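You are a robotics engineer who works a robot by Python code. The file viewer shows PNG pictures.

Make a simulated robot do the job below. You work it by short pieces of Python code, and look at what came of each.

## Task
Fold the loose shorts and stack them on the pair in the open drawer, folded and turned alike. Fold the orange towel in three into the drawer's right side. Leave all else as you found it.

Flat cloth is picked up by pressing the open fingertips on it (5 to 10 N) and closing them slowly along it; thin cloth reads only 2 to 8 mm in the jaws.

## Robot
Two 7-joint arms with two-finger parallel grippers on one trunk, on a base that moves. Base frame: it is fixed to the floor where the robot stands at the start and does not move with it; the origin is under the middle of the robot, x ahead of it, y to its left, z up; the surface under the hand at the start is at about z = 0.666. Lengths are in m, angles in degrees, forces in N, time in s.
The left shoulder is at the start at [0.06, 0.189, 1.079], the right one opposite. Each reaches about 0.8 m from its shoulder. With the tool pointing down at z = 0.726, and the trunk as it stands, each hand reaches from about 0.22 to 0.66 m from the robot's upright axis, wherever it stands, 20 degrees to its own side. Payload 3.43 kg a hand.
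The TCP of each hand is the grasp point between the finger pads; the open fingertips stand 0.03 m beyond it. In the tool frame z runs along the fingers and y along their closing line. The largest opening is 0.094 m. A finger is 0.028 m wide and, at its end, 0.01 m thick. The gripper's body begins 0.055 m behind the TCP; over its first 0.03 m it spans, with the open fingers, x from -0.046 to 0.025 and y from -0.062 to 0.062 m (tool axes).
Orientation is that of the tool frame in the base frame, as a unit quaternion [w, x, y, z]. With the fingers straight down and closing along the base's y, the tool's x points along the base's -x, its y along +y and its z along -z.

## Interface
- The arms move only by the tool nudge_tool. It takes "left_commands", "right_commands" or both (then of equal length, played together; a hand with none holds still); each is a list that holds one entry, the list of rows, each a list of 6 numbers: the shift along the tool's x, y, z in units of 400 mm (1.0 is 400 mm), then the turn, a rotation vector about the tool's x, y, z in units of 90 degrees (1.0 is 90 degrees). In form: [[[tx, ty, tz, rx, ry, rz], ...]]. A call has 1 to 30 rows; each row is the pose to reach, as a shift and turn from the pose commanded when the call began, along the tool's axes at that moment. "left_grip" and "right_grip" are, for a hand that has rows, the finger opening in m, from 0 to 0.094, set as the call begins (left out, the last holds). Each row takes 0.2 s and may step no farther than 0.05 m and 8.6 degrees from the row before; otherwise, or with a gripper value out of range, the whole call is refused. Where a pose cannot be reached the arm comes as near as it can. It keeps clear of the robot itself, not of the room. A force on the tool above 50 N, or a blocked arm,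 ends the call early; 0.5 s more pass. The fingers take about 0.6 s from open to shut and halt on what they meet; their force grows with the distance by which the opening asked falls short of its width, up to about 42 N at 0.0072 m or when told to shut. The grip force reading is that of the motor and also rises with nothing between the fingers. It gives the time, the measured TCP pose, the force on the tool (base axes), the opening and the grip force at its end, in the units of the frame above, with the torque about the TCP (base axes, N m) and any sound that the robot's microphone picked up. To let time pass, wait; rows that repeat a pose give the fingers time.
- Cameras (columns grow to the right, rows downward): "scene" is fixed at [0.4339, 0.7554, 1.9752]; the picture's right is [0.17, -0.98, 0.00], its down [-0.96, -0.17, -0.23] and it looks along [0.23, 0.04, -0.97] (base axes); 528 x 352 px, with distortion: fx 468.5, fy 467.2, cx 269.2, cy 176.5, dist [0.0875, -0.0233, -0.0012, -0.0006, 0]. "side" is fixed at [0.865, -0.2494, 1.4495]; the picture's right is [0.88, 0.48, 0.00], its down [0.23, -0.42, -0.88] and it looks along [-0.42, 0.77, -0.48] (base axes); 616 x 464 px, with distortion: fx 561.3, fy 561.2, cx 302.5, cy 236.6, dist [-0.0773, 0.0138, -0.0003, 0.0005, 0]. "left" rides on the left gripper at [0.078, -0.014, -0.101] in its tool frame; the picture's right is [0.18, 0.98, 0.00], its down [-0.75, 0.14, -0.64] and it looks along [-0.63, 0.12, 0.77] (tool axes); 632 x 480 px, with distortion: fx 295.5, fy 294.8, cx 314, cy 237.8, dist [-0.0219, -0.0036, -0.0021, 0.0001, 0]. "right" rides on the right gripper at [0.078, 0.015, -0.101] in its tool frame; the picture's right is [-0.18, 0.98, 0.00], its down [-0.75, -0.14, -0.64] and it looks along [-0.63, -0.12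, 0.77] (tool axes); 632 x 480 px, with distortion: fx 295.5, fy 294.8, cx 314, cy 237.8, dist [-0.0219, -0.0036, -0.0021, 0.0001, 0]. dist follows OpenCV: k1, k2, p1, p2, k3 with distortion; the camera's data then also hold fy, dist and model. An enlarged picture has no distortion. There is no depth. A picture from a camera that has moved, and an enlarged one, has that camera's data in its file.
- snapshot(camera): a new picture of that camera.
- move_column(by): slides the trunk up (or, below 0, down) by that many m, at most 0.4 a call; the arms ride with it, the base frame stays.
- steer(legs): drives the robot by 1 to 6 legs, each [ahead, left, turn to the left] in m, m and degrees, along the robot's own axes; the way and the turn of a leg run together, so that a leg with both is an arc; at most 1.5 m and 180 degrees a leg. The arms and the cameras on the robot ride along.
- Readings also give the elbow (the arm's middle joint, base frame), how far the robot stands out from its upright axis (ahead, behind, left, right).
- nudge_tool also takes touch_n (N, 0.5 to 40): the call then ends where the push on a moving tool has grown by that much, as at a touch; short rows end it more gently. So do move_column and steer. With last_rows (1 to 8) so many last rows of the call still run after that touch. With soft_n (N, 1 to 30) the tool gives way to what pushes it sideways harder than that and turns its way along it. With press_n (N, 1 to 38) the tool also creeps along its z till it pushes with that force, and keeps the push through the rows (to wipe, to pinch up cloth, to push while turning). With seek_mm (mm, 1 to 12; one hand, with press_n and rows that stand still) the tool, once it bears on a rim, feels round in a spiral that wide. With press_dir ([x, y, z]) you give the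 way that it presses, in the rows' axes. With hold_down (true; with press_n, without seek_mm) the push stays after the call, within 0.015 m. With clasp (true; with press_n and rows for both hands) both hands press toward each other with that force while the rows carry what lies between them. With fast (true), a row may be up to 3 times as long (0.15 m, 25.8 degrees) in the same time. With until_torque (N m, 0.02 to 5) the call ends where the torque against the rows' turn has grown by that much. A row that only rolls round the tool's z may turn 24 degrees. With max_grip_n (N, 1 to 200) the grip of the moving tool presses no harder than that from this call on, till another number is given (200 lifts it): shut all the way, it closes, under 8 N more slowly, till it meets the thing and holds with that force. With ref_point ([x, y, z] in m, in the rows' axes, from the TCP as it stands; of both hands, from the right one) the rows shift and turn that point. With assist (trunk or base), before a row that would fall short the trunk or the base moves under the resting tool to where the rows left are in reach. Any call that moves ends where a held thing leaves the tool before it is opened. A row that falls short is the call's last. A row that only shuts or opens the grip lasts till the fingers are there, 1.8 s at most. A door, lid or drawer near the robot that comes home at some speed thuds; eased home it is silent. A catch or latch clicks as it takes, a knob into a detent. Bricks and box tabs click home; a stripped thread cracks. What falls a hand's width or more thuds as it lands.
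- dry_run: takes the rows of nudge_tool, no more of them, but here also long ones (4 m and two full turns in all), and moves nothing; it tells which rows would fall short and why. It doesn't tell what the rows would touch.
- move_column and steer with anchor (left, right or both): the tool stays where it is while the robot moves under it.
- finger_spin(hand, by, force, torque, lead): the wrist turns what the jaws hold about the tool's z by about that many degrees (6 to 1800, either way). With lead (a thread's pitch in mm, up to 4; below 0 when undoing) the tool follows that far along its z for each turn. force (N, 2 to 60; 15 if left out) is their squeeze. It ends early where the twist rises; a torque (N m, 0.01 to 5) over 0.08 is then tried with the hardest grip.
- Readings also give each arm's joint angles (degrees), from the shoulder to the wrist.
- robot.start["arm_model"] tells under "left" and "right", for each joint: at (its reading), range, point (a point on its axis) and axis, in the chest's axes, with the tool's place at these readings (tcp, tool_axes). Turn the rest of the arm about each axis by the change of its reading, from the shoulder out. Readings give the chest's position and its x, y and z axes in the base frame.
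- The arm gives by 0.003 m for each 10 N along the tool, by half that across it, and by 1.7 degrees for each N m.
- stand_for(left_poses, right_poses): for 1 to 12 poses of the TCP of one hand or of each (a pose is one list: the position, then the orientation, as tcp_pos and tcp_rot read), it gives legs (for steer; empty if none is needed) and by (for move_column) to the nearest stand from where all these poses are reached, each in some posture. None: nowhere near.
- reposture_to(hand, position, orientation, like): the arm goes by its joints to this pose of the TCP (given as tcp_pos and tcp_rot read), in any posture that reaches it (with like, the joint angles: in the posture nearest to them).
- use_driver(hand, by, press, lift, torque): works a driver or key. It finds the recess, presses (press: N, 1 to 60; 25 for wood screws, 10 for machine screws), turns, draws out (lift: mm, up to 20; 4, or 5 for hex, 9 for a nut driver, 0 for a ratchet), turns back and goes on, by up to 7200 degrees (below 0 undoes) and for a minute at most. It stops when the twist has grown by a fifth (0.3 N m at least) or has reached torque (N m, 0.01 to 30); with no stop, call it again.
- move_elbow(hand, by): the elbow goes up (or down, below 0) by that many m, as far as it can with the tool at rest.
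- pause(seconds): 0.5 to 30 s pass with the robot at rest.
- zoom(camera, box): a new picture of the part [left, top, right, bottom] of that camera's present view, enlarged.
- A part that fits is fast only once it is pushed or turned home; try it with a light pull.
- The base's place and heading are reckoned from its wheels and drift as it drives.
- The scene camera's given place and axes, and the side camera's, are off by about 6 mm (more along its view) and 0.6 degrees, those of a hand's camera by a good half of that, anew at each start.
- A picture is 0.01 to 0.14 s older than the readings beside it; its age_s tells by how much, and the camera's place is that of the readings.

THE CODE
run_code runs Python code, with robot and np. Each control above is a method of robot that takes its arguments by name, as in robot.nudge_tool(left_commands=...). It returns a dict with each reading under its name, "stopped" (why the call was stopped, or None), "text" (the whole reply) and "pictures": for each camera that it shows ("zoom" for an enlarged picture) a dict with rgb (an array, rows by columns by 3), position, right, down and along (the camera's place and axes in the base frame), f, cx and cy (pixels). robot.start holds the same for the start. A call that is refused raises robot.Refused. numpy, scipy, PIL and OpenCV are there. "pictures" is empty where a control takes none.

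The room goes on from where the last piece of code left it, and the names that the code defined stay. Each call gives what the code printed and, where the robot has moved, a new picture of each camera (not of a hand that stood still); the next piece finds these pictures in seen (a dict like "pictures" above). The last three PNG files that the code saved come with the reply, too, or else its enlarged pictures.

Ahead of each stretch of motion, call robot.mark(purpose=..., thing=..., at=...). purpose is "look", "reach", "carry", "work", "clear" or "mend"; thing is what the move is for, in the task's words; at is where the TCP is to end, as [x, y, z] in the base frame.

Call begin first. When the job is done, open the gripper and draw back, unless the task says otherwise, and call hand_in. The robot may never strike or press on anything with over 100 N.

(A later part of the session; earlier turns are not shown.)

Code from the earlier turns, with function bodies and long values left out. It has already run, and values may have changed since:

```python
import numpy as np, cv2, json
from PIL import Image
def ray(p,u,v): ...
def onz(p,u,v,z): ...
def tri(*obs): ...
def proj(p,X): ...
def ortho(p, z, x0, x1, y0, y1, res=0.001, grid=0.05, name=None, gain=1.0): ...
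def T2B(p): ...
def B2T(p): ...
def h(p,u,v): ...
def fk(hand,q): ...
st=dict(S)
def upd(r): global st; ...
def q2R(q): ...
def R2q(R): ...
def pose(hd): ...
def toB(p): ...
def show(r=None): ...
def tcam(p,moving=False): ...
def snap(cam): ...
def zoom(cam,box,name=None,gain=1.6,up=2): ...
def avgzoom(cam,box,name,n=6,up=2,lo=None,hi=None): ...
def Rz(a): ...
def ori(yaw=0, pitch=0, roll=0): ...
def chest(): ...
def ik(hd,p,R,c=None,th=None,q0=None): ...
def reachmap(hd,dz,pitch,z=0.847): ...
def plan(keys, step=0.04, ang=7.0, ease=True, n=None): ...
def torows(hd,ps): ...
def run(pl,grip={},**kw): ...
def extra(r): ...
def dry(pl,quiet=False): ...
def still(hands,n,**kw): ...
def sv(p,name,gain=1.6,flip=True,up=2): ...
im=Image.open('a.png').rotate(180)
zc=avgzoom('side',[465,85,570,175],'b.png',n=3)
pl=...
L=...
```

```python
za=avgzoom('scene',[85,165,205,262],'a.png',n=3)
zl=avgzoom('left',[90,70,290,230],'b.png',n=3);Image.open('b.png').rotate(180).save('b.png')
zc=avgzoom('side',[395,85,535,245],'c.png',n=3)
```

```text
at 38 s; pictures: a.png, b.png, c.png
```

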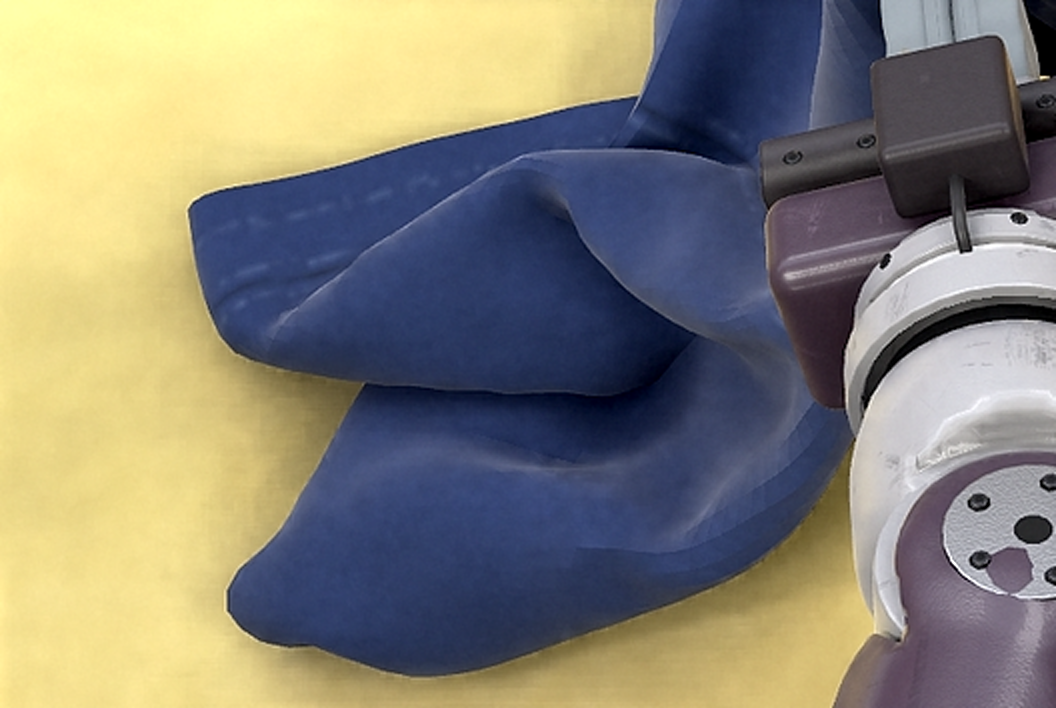

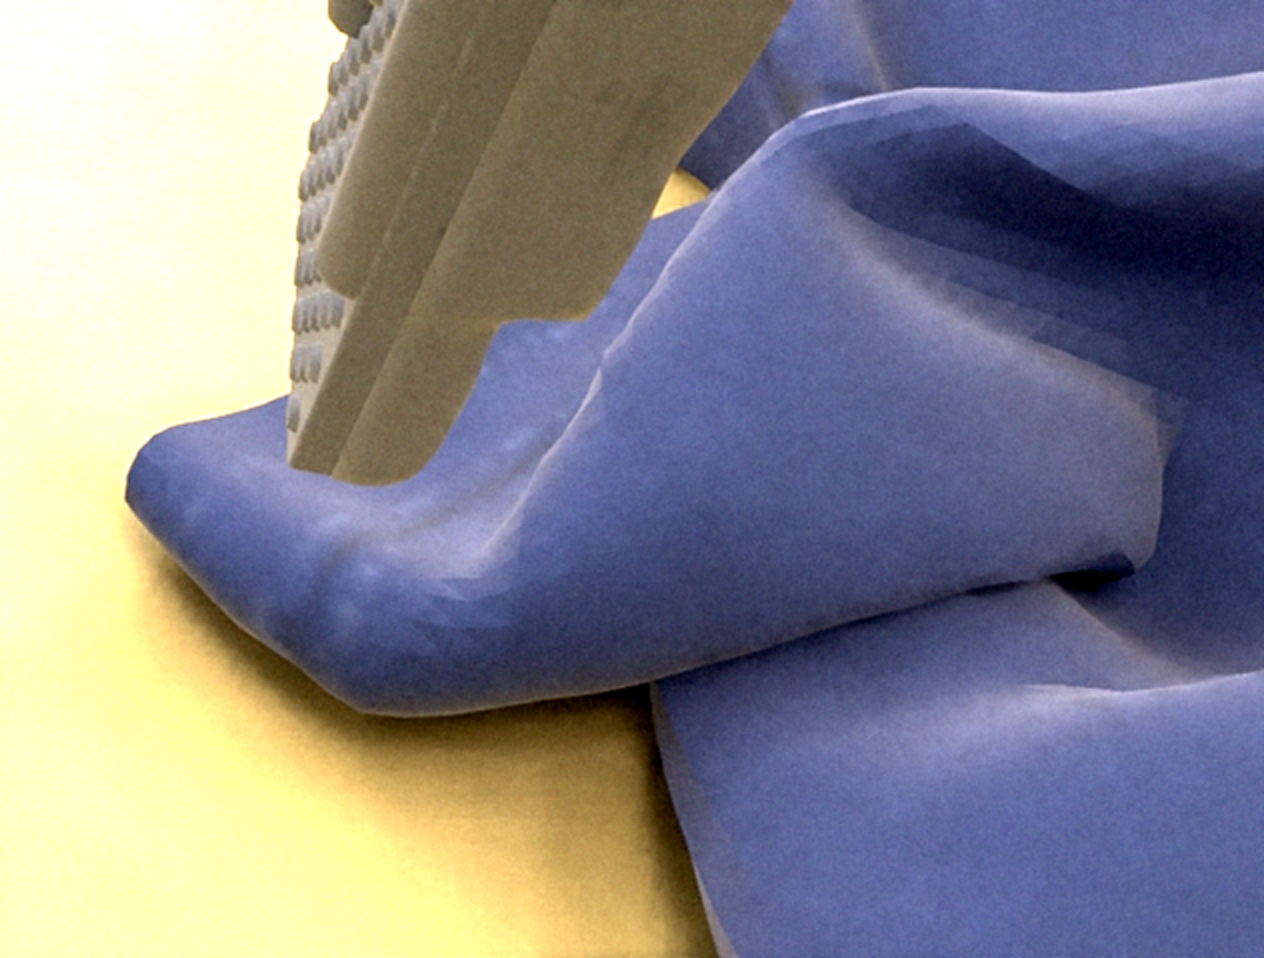

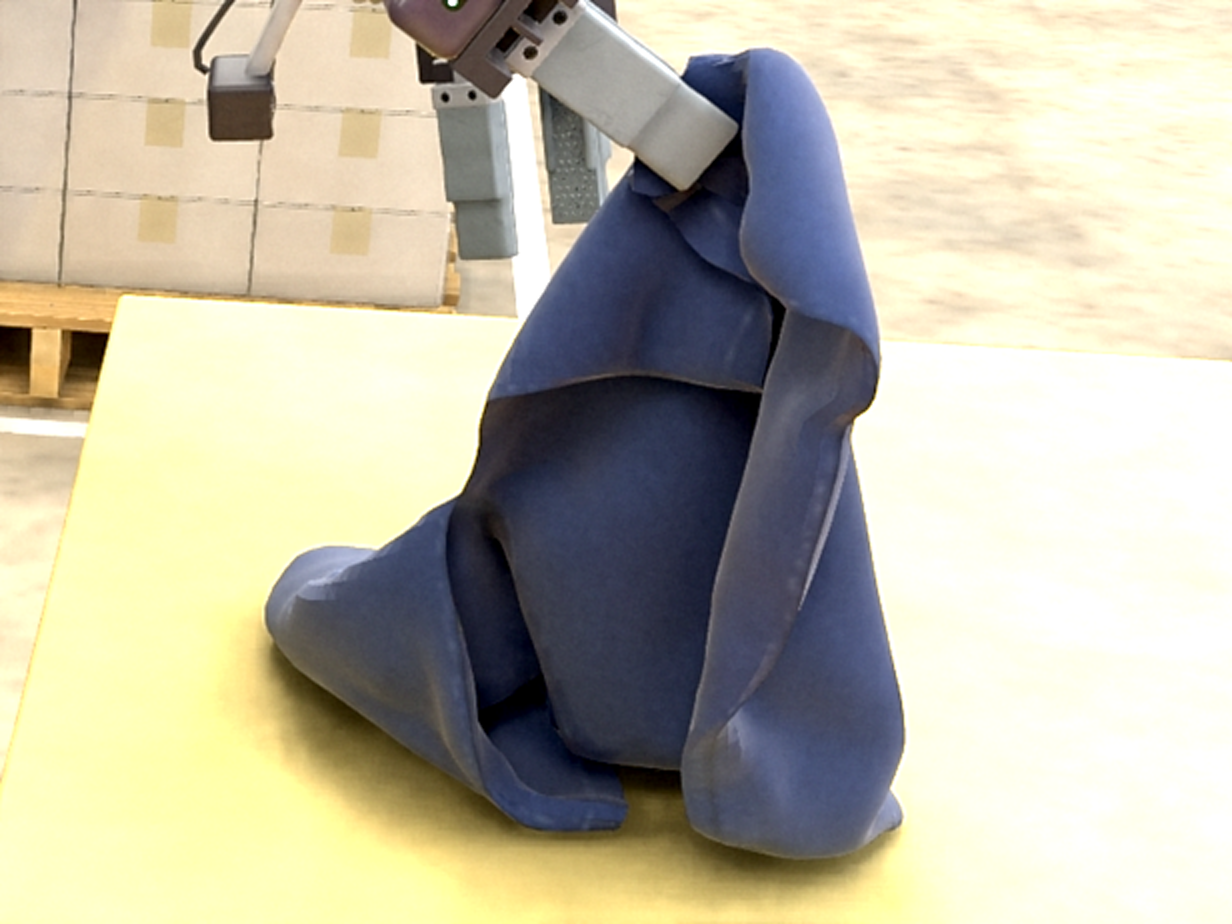

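```python
def hr(p,u,v):
    H,W=p['rgb'].shape[:2]; return (p,(2*W-1-u)/2,(2*H-1-v)/2)
print('corner',tri(h(za,190,207),hr(zl,135,465)))
print('seam end',tri(h(za,235,350),hr(zl,370,690)))
print('ridge',tri(h(za,525,160),hr(zl,810,120)))
for uv in [(190,207),(215,310),(400,150),(360,265),(630,98)]: print(uv,onz(*h(za,*uv),0.832))
```

```text
corner (array([0.9206, 0.9791, 0.8339]), [0.001, 0.001])
seam end (array([0.8702, 0.9668, 0.833 ]), [0.0004, 0.0004])
ridge (array([0.9096, 0.8534, 0.8812]), [0.0021, 0.0021])
(190, 207) [0.922  0.9802 0.832 ]
(215, 310) [0.8853 0.9733 0.832 ]
(400, 150) [0.9328 0.9081 0.832 ]
(360, 265) [0.8946 0.9239 0.832 ]
(630, 98) [0.9411 0.8287 0.832 ]
at 38 s; pictures: none, as the robot has not moved
```

```python
def pinch(hands,f=5,n=5,m=6):
    r=still(hands,n,press_n=f)
    print('pressed',[(hd,pose(hd)[0].round(4),r[hd+'_force'][2]) for hd in hands])
    r=still(hands,m,press_n=f,max_grip_n=40,**{hd+'_grip':0.0 for hd in hands})
    show();extra(r);return r
g=np.array([0.903,0.960,0.847])
pl=plan({'left':[(0.6,g+[-0.008,0.015,0.065],ori(2,9)),(1,g+[0,0,0.005],ori(9,6))]},step=0.03)
if dry(pl):
    robot.mark(purpose='reach',thing='waistband of the loose shorts',at=toB(g))
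    r=run(pl,{'left':0.07})
    sv(snap('left'),'a.png')
    pinch(['left'])
```

```text
12 rows: every row is in reach
pressed [('left', array([0.9033, 0.9591, 0.8495]), 6.1)]
t 44.4 stopped None
left [0.9036 0.9588 0.85  ] z [ 0.1   0.02 -0.99] y [-0.15  0.99  0.  ] F [-0.  -0.7  5.2] w 0.0062 gf 24.1 q [-22.5, 46.1, 16.8, 75.7, -5.2, 36.4, 35.1]
right [0.87   0.6778 1.141 ] z [ 0.82  0.07 -0.57] y [-0.09  1.   -0.  ] F [ 0.2 -0.5 -1.5] w 0.0048 gf 42.9 q [20.3, -7.4, 15.8, 118.3, 87.7, 20.2, -102.7]
robot [0.3818 0.9444] 0.3000000000000007 chest z 1.0827 out [0.57, 0.26, 0.27, 0.33]
  > left joints allow a turn about the tool's z of: [200.0, -130.0]
at 44 s; pictures: scene, left, side, a.png
```

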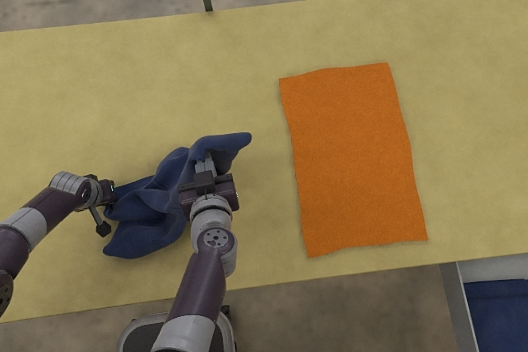

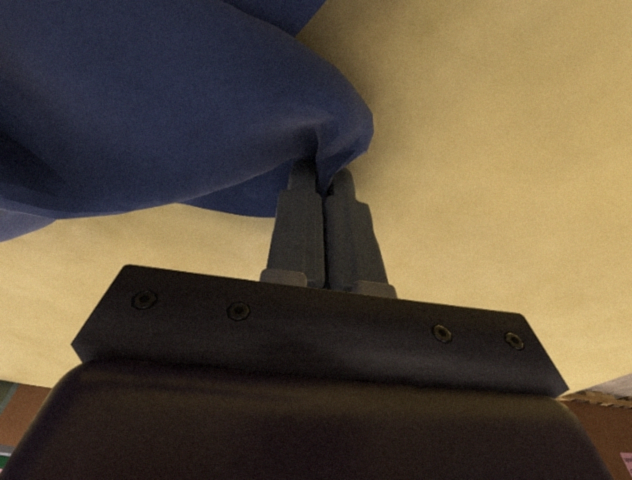

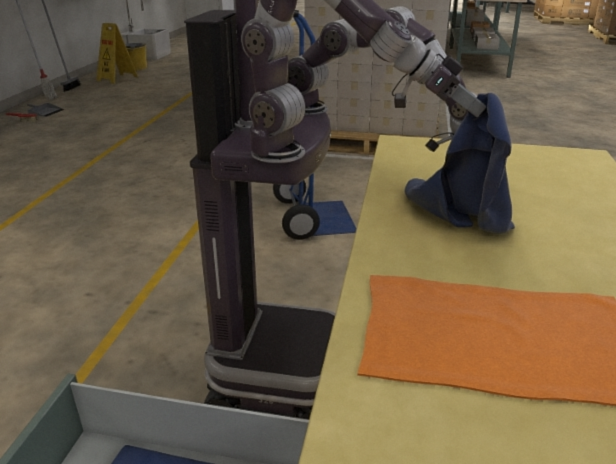

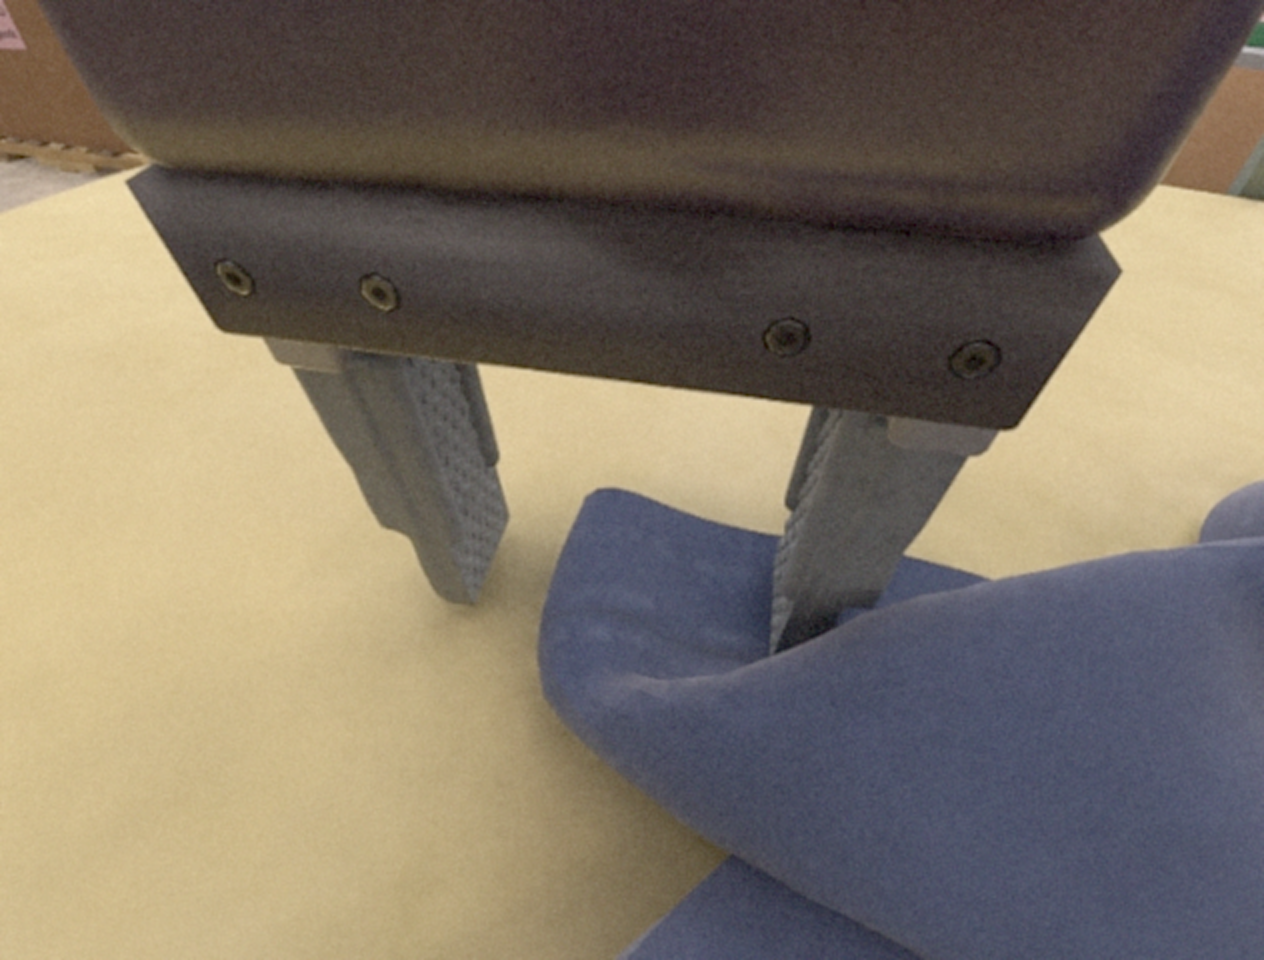

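```python
pl=plan({'left':[(0.35,[0.895,0.965,0.97],ori(6,18)),(1,[0.89,0.98,1.20],ori(0,50))]},step=0.04)
if dry(pl):
    robot.mark(purpose='work',thing='loose shorts',at=toB([0.89,0.98,1.44]))
    r=run(pl);show();extra(r)
    sv(snap('side'),'a.png',flip=False,up=1.5)
    if st['left_grip_width']>0.002:
        pl=plan({'left':[(0.3,[0.89,0.98,1.24],ori(0,55)),(1,[0.89,0.97,1.45],ori(-5,72))],
                 'right':[(0.3,[0.86,0.675,1.145],ori(5,55)),(1,[0.76,0.63,1.12],ori(10,35))]},step=0.03)
        if dry(pl):
            r=run(pl,{'right':0.07});show();extra(r)
```

```text
11 rows: every row is in reach
t 49.5 stopped None
left [0.8904 0.981  1.1977] z [ 0.77  0.01 -0.64] y [-0.01  1.   -0.  ] F [ 0.2 -0.8 -1.9] w 0.0046 gf 42.5 q [-28.3, -2.2, 15.5, 96.3, -43.6, 31.7, 58.3]
right [0.8705 0.6782 1.1409] z [ 0.82  0.07 -0.57] y [-0.09  1.   -0.  ] F [ 0.2  0.  -1.3] w 0.0048 gf 41.5 q [20.3, -7.3, 15.8, 118.2, 87.7, 20.2, -102.7]
robot [0.3818 0.9444] 0.3000000000000007 chest z 1.0826 out [0.54, 0.26, 0.28, 0.33]
  > left joints allow a turn about the tool's z of: [230.0, -120.0]
13 rows: every row is in reach
t 53.0 stopped None
left [0.8905 0.9701 1.4501] z [ 0.94 -0.09 -0.32] y [0.09 1.   0.  ] F [ 0.3 -0.3 -3.1] w 0.0045 gf 42.5 q [-30.3, 2.8, -0.7, 70.0, -35.0, 43.7, 35.1]
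right [0.7599 0.6294 1.1209] z [ 0.56  0.1  -0.82] y [-0.18  0.98  0.  ] F [ 0.4 -0.2 -0.2] w 0.0696 gf 0.0 q [37.0, -7.4, 2.5, 126.4, 40.3, 40.2, -73.8]
robot [0.3818 0.9444] 0.3000000000000007 chest z 1.0826 out [0.54, 0.26, 0.28, 0.39]
  > left joints allow a turn about the tool's z of: [200.0, -140.0]
  > right joints allow a turn about the tool's z of: [240.0, -100.0]
at 53 s; pictures: scene, right, left, side, a.png
```

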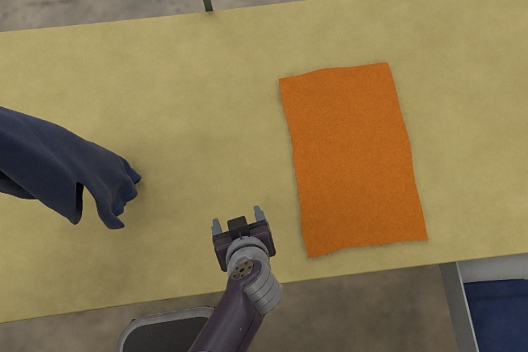

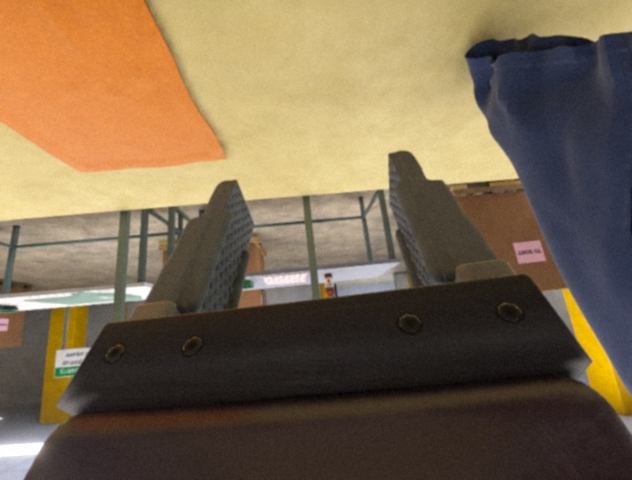

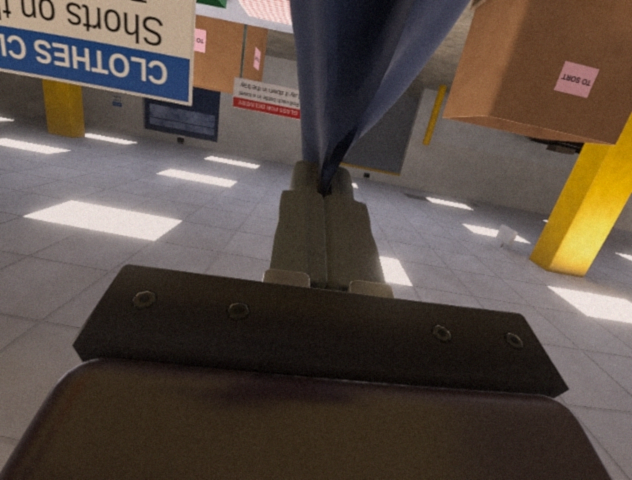

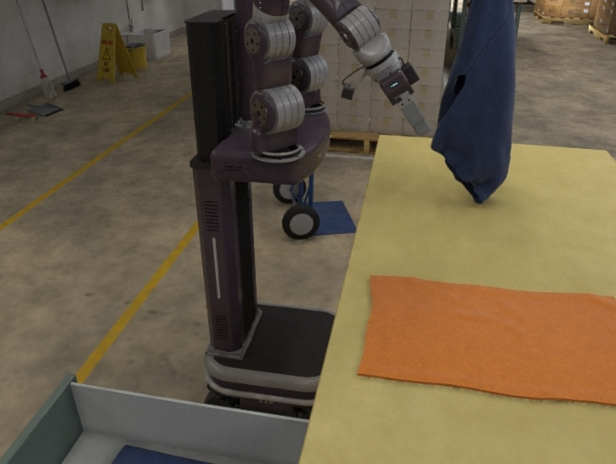

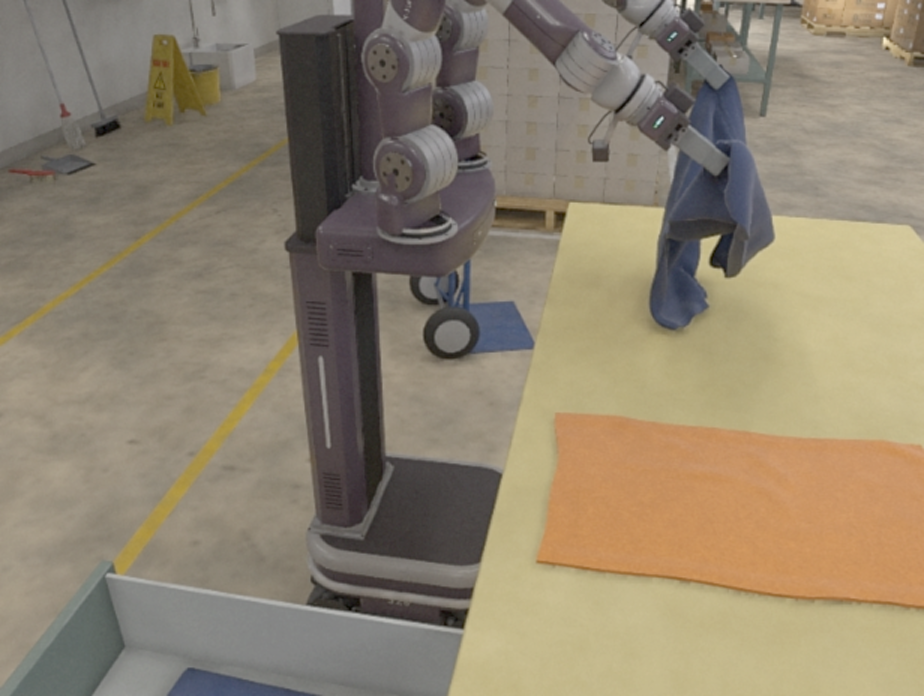

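```python
za=avgzoom('side',[400,0,560,120],'a.png',n=3)
zb=avgzoom('side',[400,95,560,215],'b.png',n=3)
zc=avgzoom('scene',[0,95,200,240],'c.png',n=3)
```

```text
at 57 s; pictures: a.png, b.png, c.png
```

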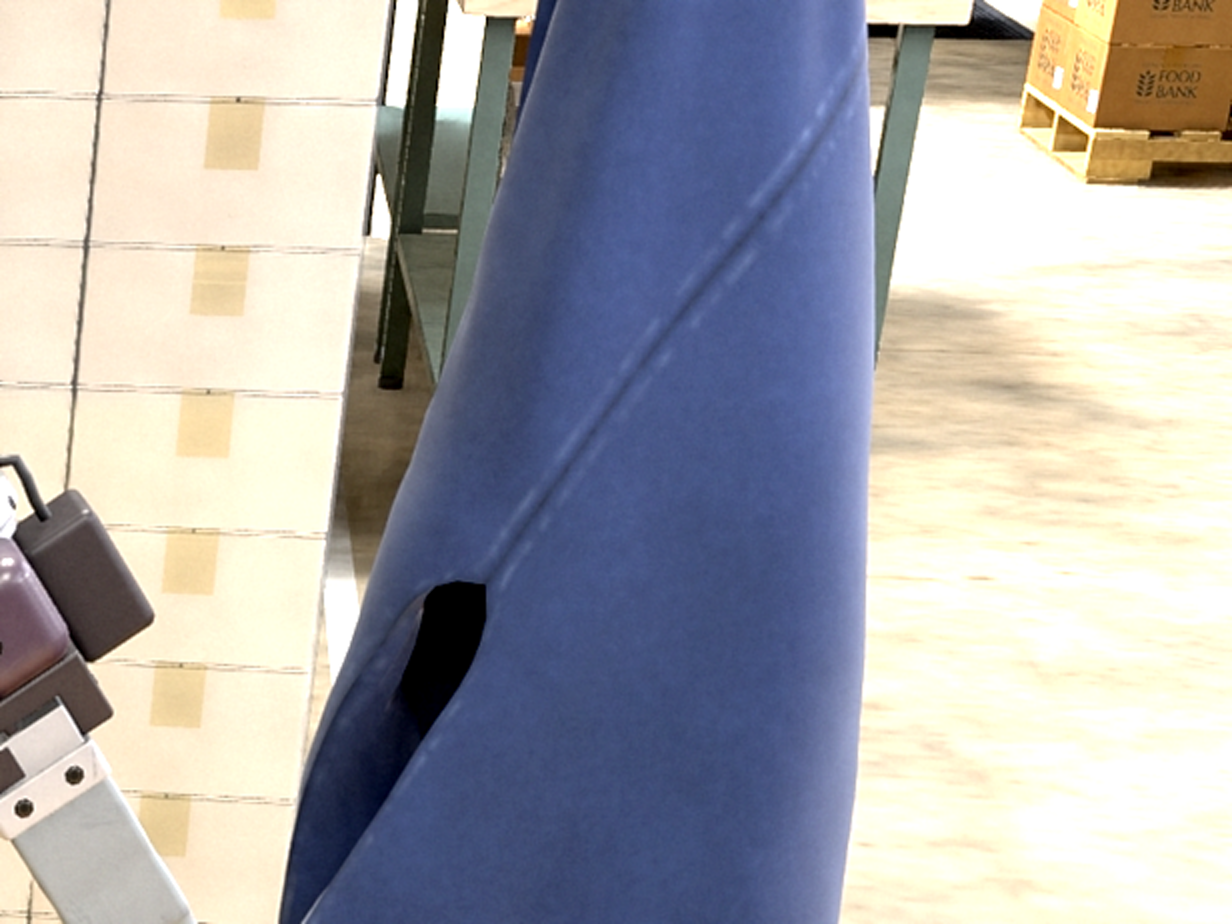

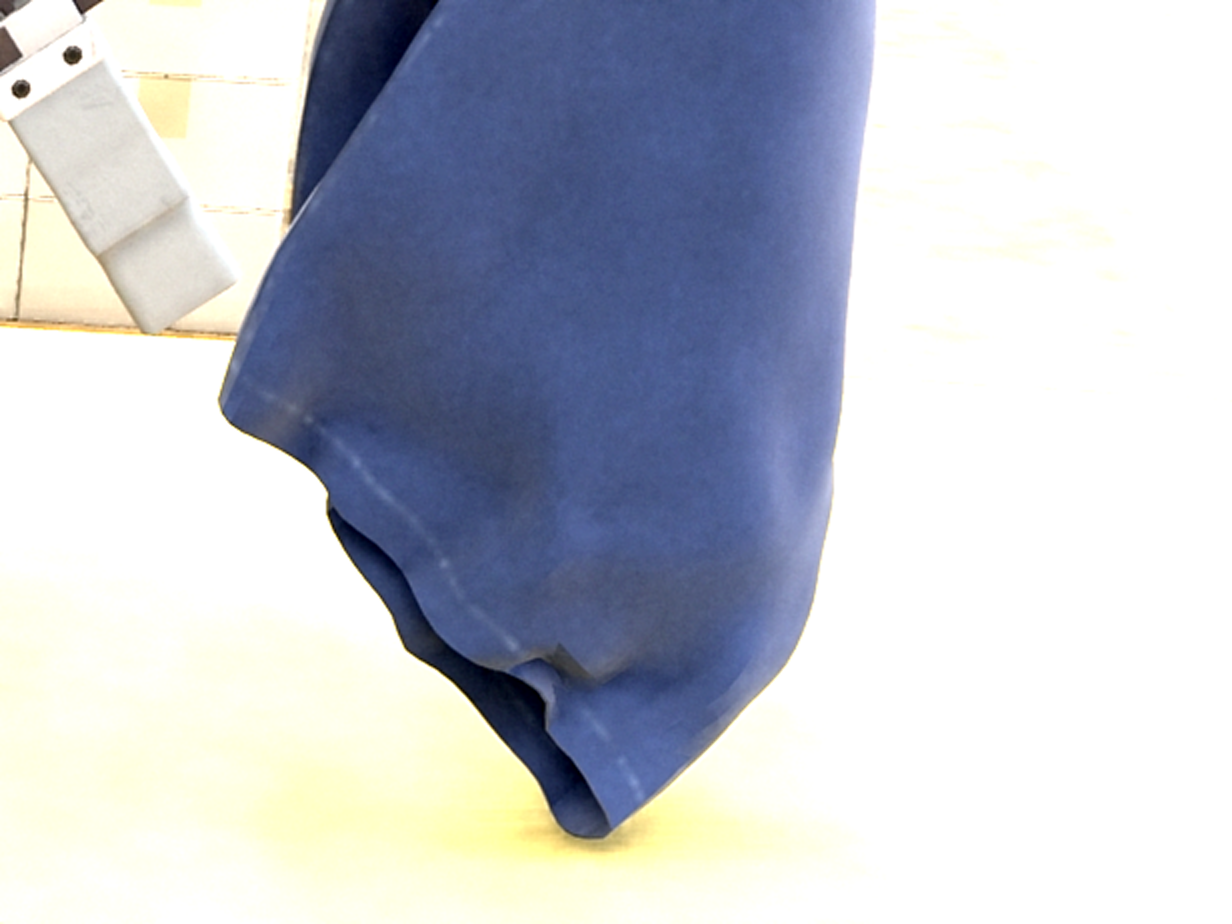

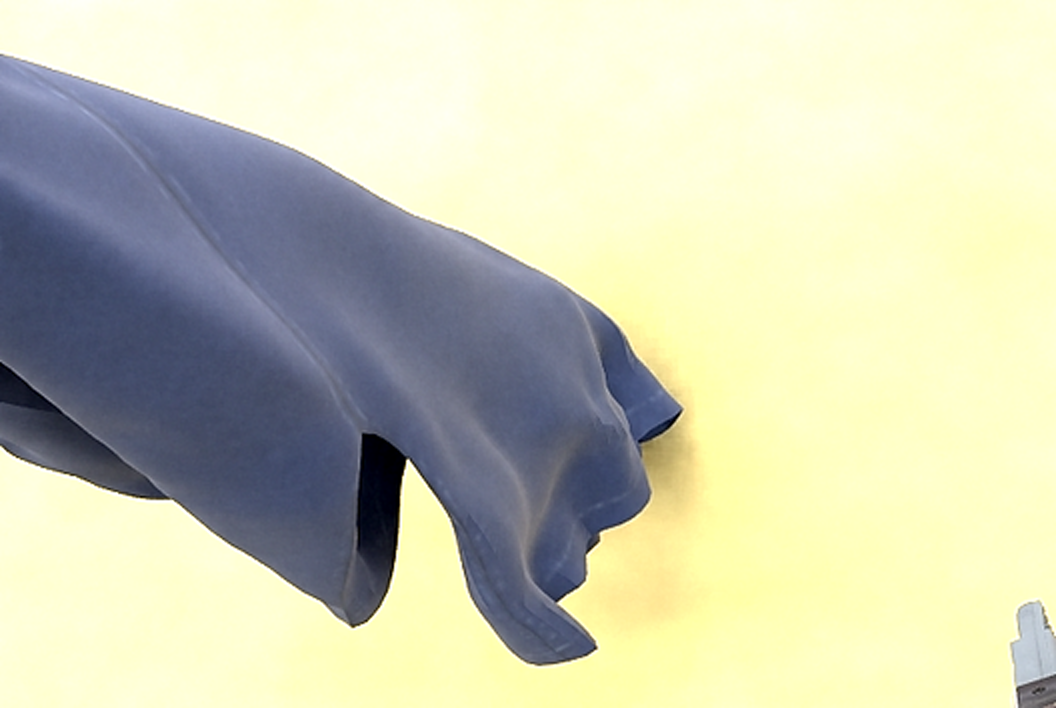

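```python
zl=avgzoom('left',[230,0,490,200],'a.png',n=4);Image.open('a.png').rotate(180).save('a.png')
zr=avgzoom('right',[440,20,632,300],'b.png',n=3);Image.open('b.png').rotate(180).save('b.png')
print('crotch',tri(h(za,485,585),h(zc,365,433)))
print('inner hem1',tri(h(zb,222,410),h(zc,560,660)))
print('outer hem1',tri(h(zb,600,838),h(zc,680,412)))
print('centre top',tri(h(za,865,65),h(zc,30,70)))
```

```text
crotch (array([0.8676, 0.9103, 1.1456]), [0.0008, 0.0008])
inner hem1 (array([0.8035, 0.8984, 0.962 ]), [0.0005, 0.0005])
outer hem1 (array([0.9454, 0.8712, 0.8271]), [0.0006, 0.0006])
centre top (array([0.9604, 0.9527, 1.2984]), [0.0044, 0.0044])
at 57 s; pictures: a.png, b.png
```

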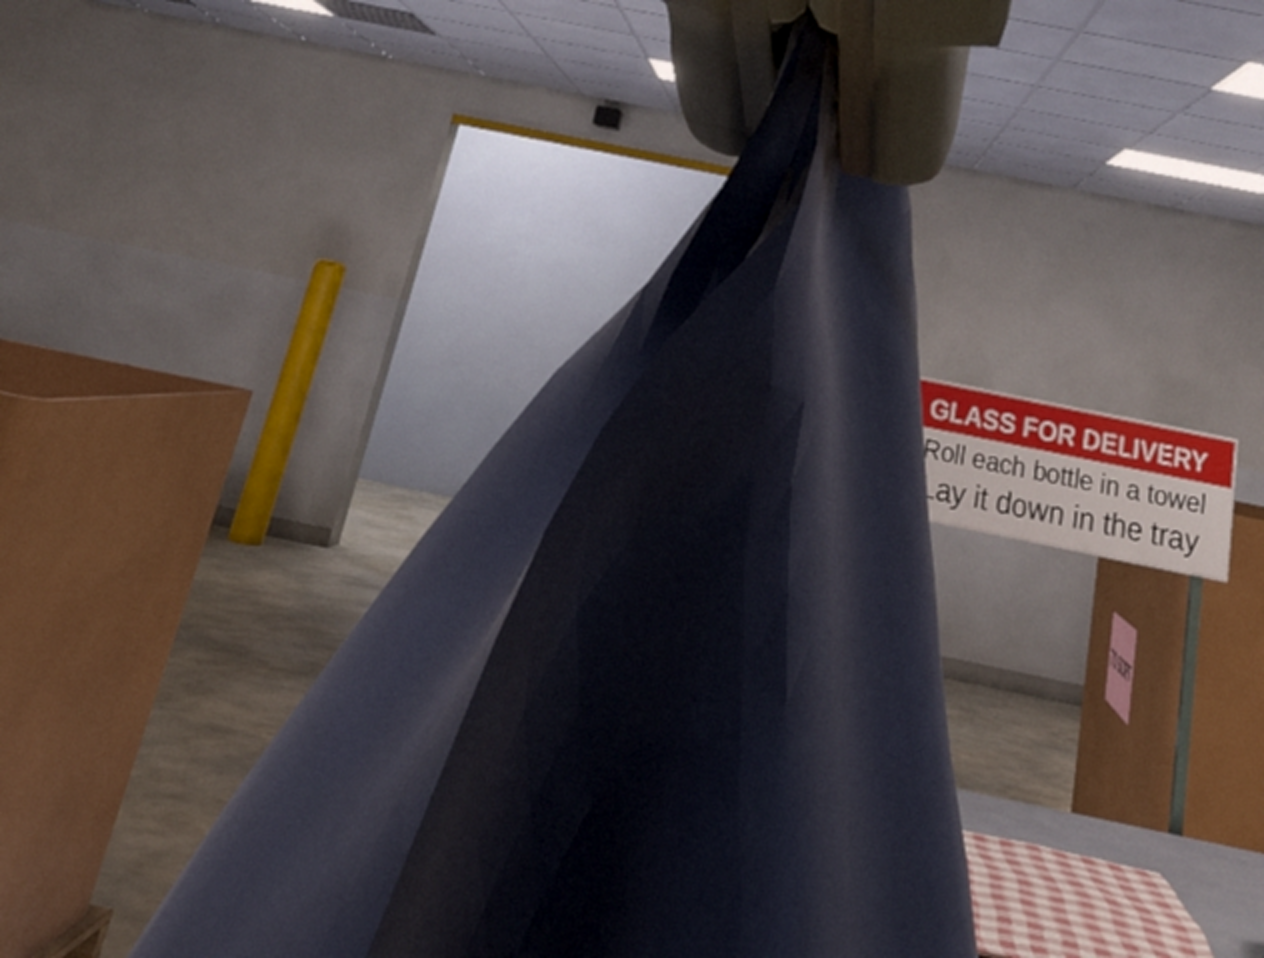

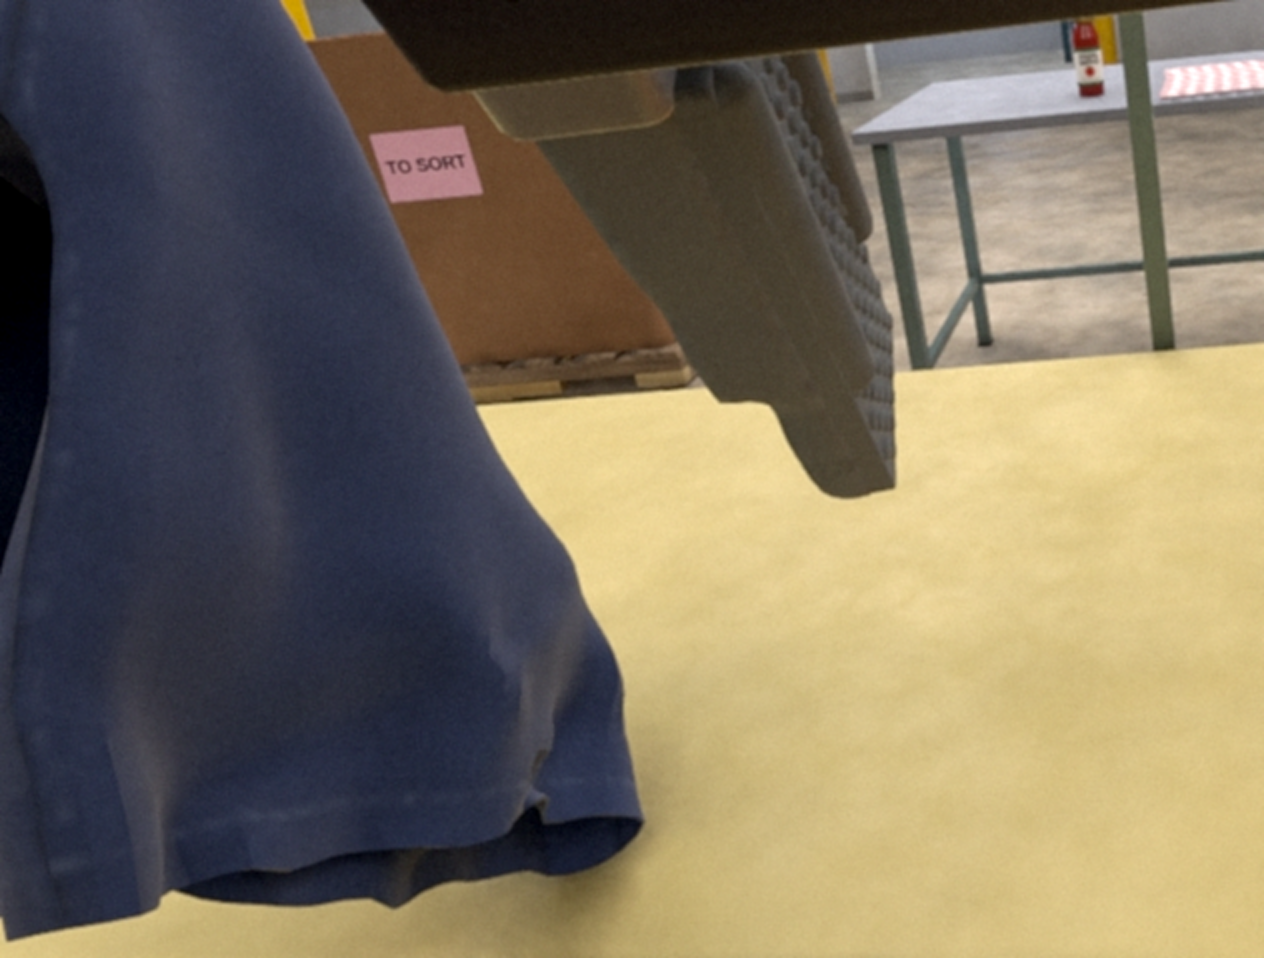

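```python
def oris(yaw,pitch,spin): return ori(yaw,pitch)@Rz(spin)
pl=plan({'left':[(0.35,[0.92,0.95,1.49],oris(-12,70,25)),(1,[0.96,0.90,1.50],oris(-24,70,100))]},step=0.03,ang=7.5)
if dry(pl):
    robot.mark(purpose='work',thing='loose shorts',at=toB([0.96,0.90,1.50]))
    r=run(pl);show();extra(r)
```

```text
21 rows: left hand would fall short: row 13, 14, 15, 16, 17, 18, 19, 20, 21 (row 13: joint 6 at its end (1 is at the shoulder); short by 0.007 m and 7.0 degrees; the last pose is in reach with the trunk moved by 0.1 m; with assist the robot looks for a place from which the rows are in reach)
at 57 s; pictures: scene, side
```

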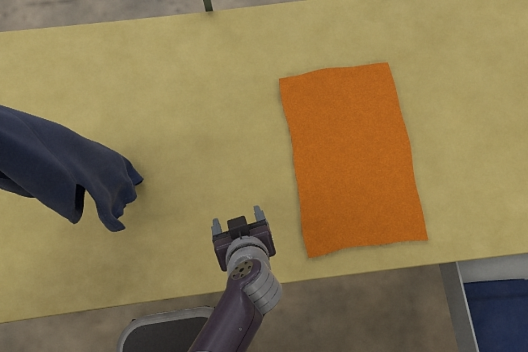

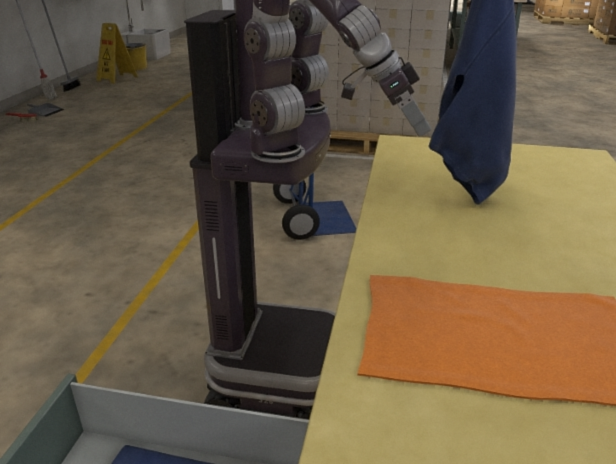

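```python
robot.mark(purpose='work',thing='loose shorts',at=toB([0.96,0.90,1.51]))
r=upd(robot.move_column(by=0.10));show()
for pt in [70,76,82]:
    pl=plan({'left':[(1,[0.96,0.90,1.51],oris(-24,pt,100))]},step=0.03,ang=7.5)
    if dry(pl):
        r=run(pl);show();extra(r);break
```

```text
t 58.4 stopped None
left [0.8904 0.9697 1.5497] z [ 0.95 -0.08 -0.31] y [ 0.09  1.   -0.  ] F [ 0.1 -0.3 -2.9] w 0.0045 gf 41.7 q [-30.4, 2.7, -0.7, 70.1, -35.4, 43.6, 35.5]
right [0.7602 0.6299 1.2197] z [ 0.56  0.1  -0.82] y [-0.18  0.98  0.  ] F [ 0.1 -0.4 -0.2] w 0.0696 gf 0.0 q [36.8, -6.8, 1.5, 127.1, 40.3, 40.0, -73.8]
robot [0.3818 0.9444] 0.3000000000000007 chest z 1.1824 out [0.54, 0.26, 0.28, 0.39]
18 rows: every row is in reach
t 63.3 stopped None
left [0.9599 0.9008 1.5107] z [ 0.86 -0.38 -0.34] y [ 0.24 -0.29  0.93] F [-0.  -0.1 -2.5] w 0.0044 gf 41.8 q [-24.9, 18.4, -4.1, 60.9, -0.8, 34.7, -99.1]
right [0.7605 0.6298 1.2202] z [ 0.56  0.1  -0.82] y [-0.18  0.98  0.  ] F [-0.1 -0.3 -0.2] w 0.0696 gf 0.2 q [36.8, -6.8, 1.4, 127.0, 40.2, 40.0, -73.7]
robot [0.3818 0.9444] 0.3000000000000007 chest z 1.1824 out [0.61, 0.26, 0.28, 0.39]
  > left joints allow a turn about the tool's z of: [70.0, -270.0]
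at 63 s; pictures: scene, right, left, side
```

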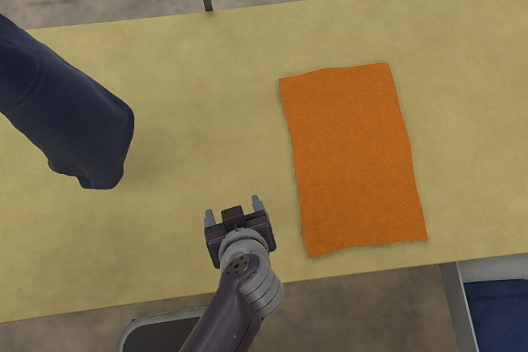

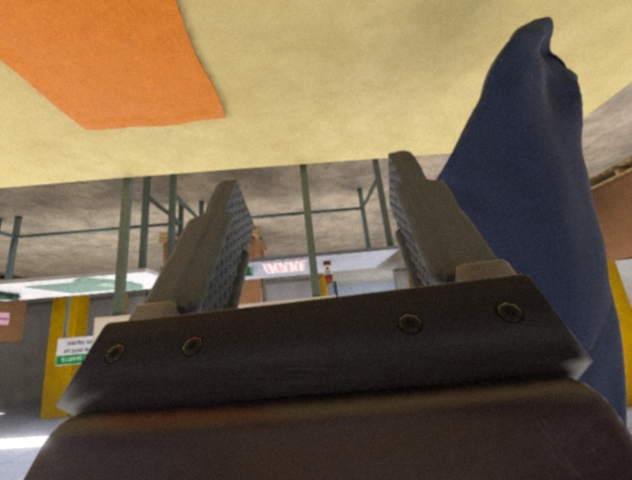

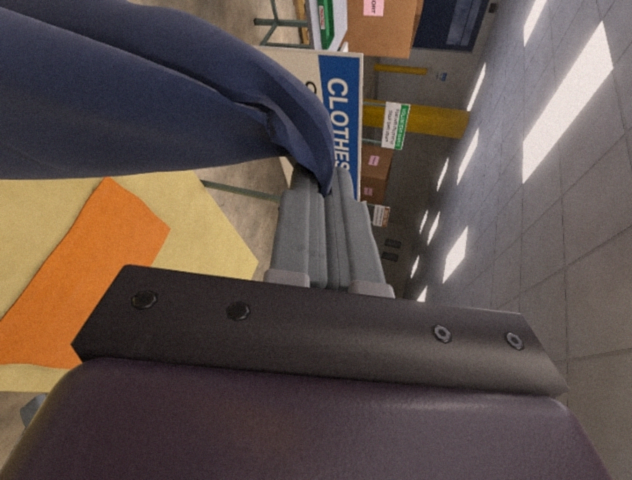

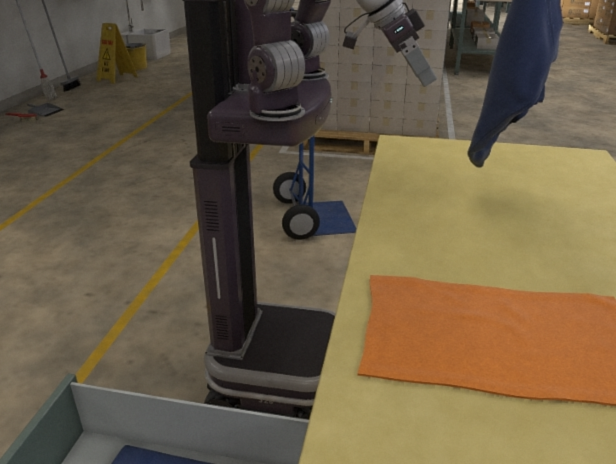

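```python
za=avgzoom('side',[430,0,616,175],'a.png',n=2)
zc=avgzoom('scene',[0,10,200,200],'c.png',n=2)
```

```text
at 65 s; pictures: a.png, c.png
```

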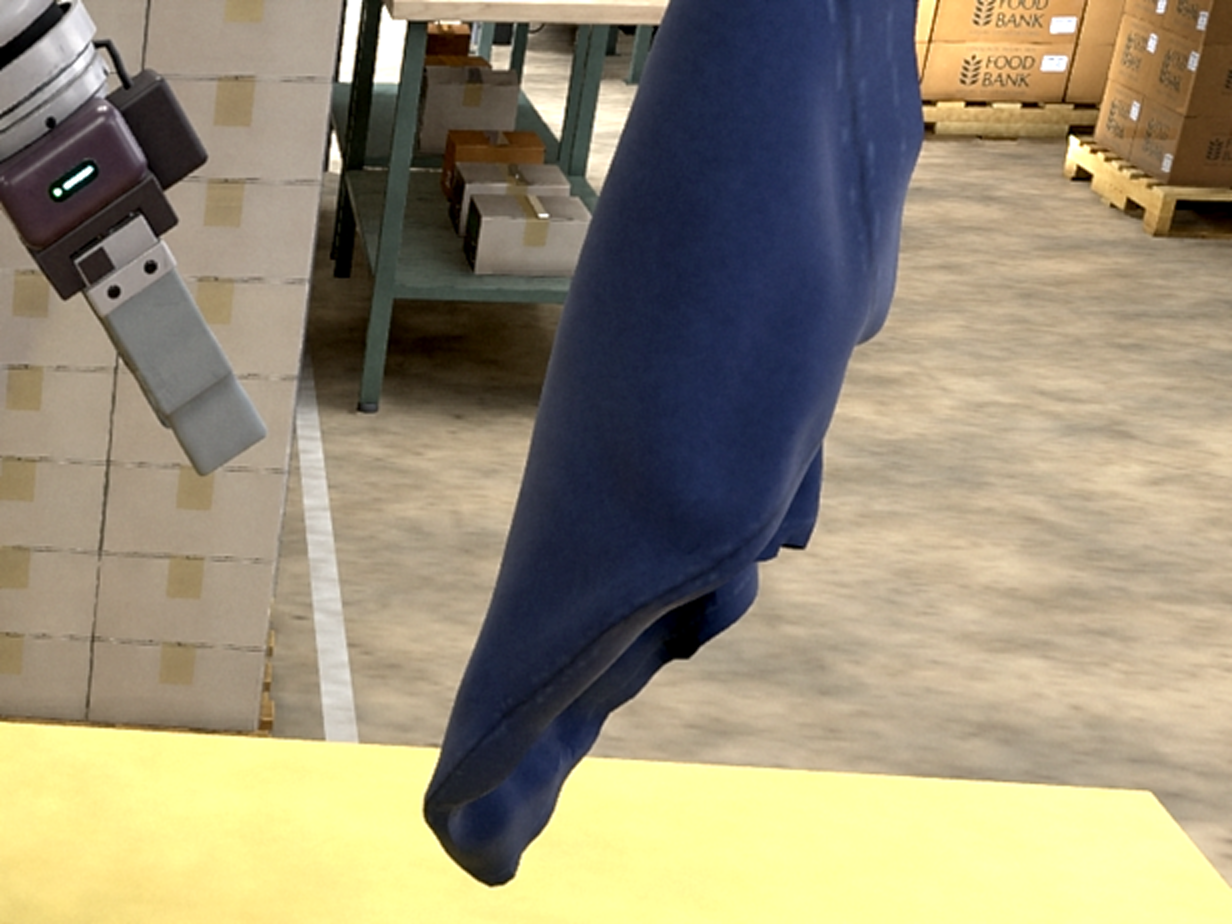

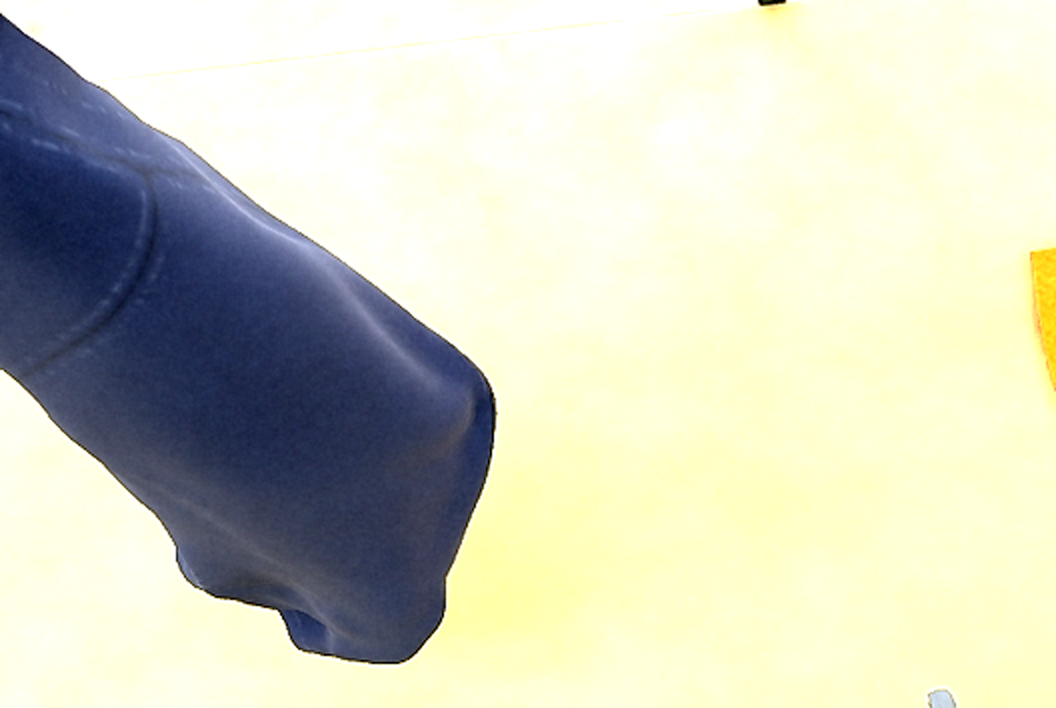

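```python
pl=plan({'left':[(0.25,[1.01,0.88,1.43],oris(-24,68,135)),(0.6,[0.86,0.92,1.24],oris(-24,48,135)),(1,[0.70,1.02,1.07],oris(-24,22,120))],
         'right':[(0.4,[0.77,0.63,1.2],ori(12,30)),(1,[0.80,0.68,1.08],ori(20,10))]},step=0.035,ang=7.5)
if dry(pl):
    robot.mark(purpose='work',thing='loose shorts',at=toB([0.70,1.02,1.07]))
    r=run(pl);show();extra(r)
```

```text
30 rows: every row is in reach
t 72.4 stopped None
left [0.7024 1.0205 1.0693] z [ 0.35 -0.15 -0.93] y [ 0.53 -0.78  0.33] F [ 0.3 -0.2 -0.9] w 0.0042 gf 40.8 q [-24.2, -5.9, 19.8, 139.6, -2.8, 4.2, -117.5]
right [0.7995 0.6801 1.0809] z [ 0.17  0.06 -0.98] y [-0.33  0.94 -0.  ] F [ 0.  -0.2 -0.1] w 0.0696 gf 0.1 q [16.0, 14.0, 9.1, 116.9, 11.0, 32.0, -44.2]
robot [0.3818 0.9444] 0.3000000000000007 chest z 1.1814 out [0.45, 0.26, 0.28, 0.33]
  > left joints allow a turn about the tool's z of: [70.0, -320.0]
  > right joints allow a turn about the tool's z of: [210.0, -120.0]
at 72 s; pictures: scene, right, left, side
```

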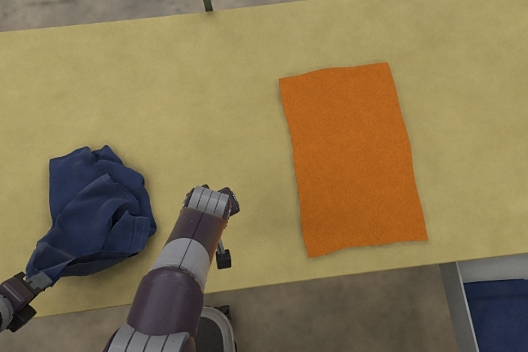

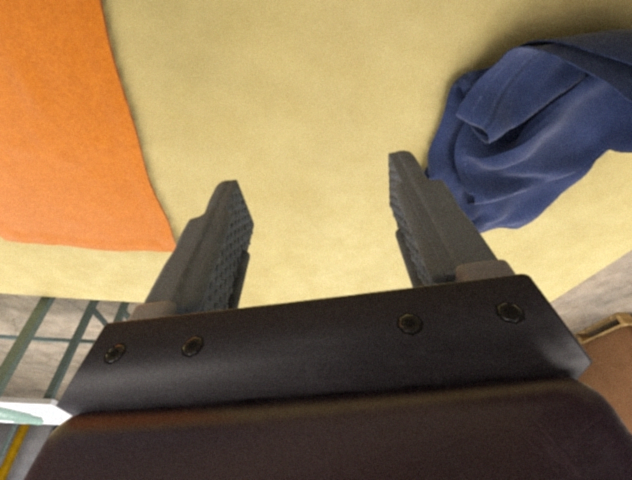

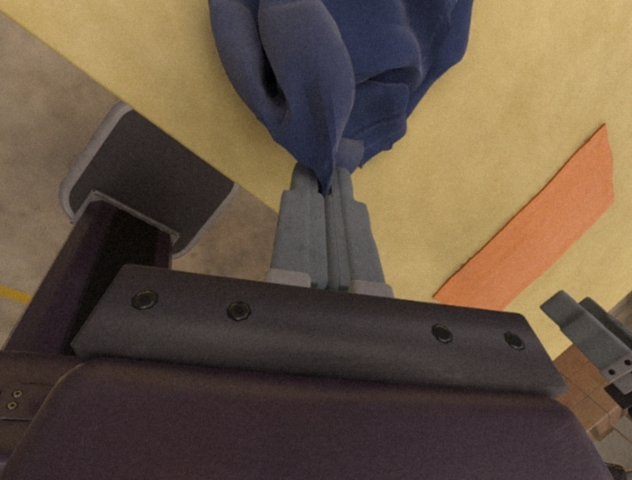

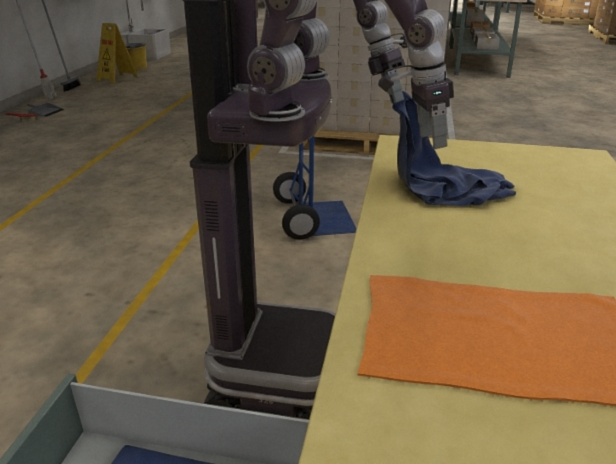

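```python
za=avgzoom('scene',[20,185,170,290],'a.png',n=3)
zr=avgzoom('right',[430,20,632,175],'b.png',n=3);Image.open('b.png').rotate(180).save('b.png')
zc=avgzoom('side',[385,100,525,210],'c.png',n=3)
```

```text
at 73 s; pictures: a.png, b.png, c.png
```

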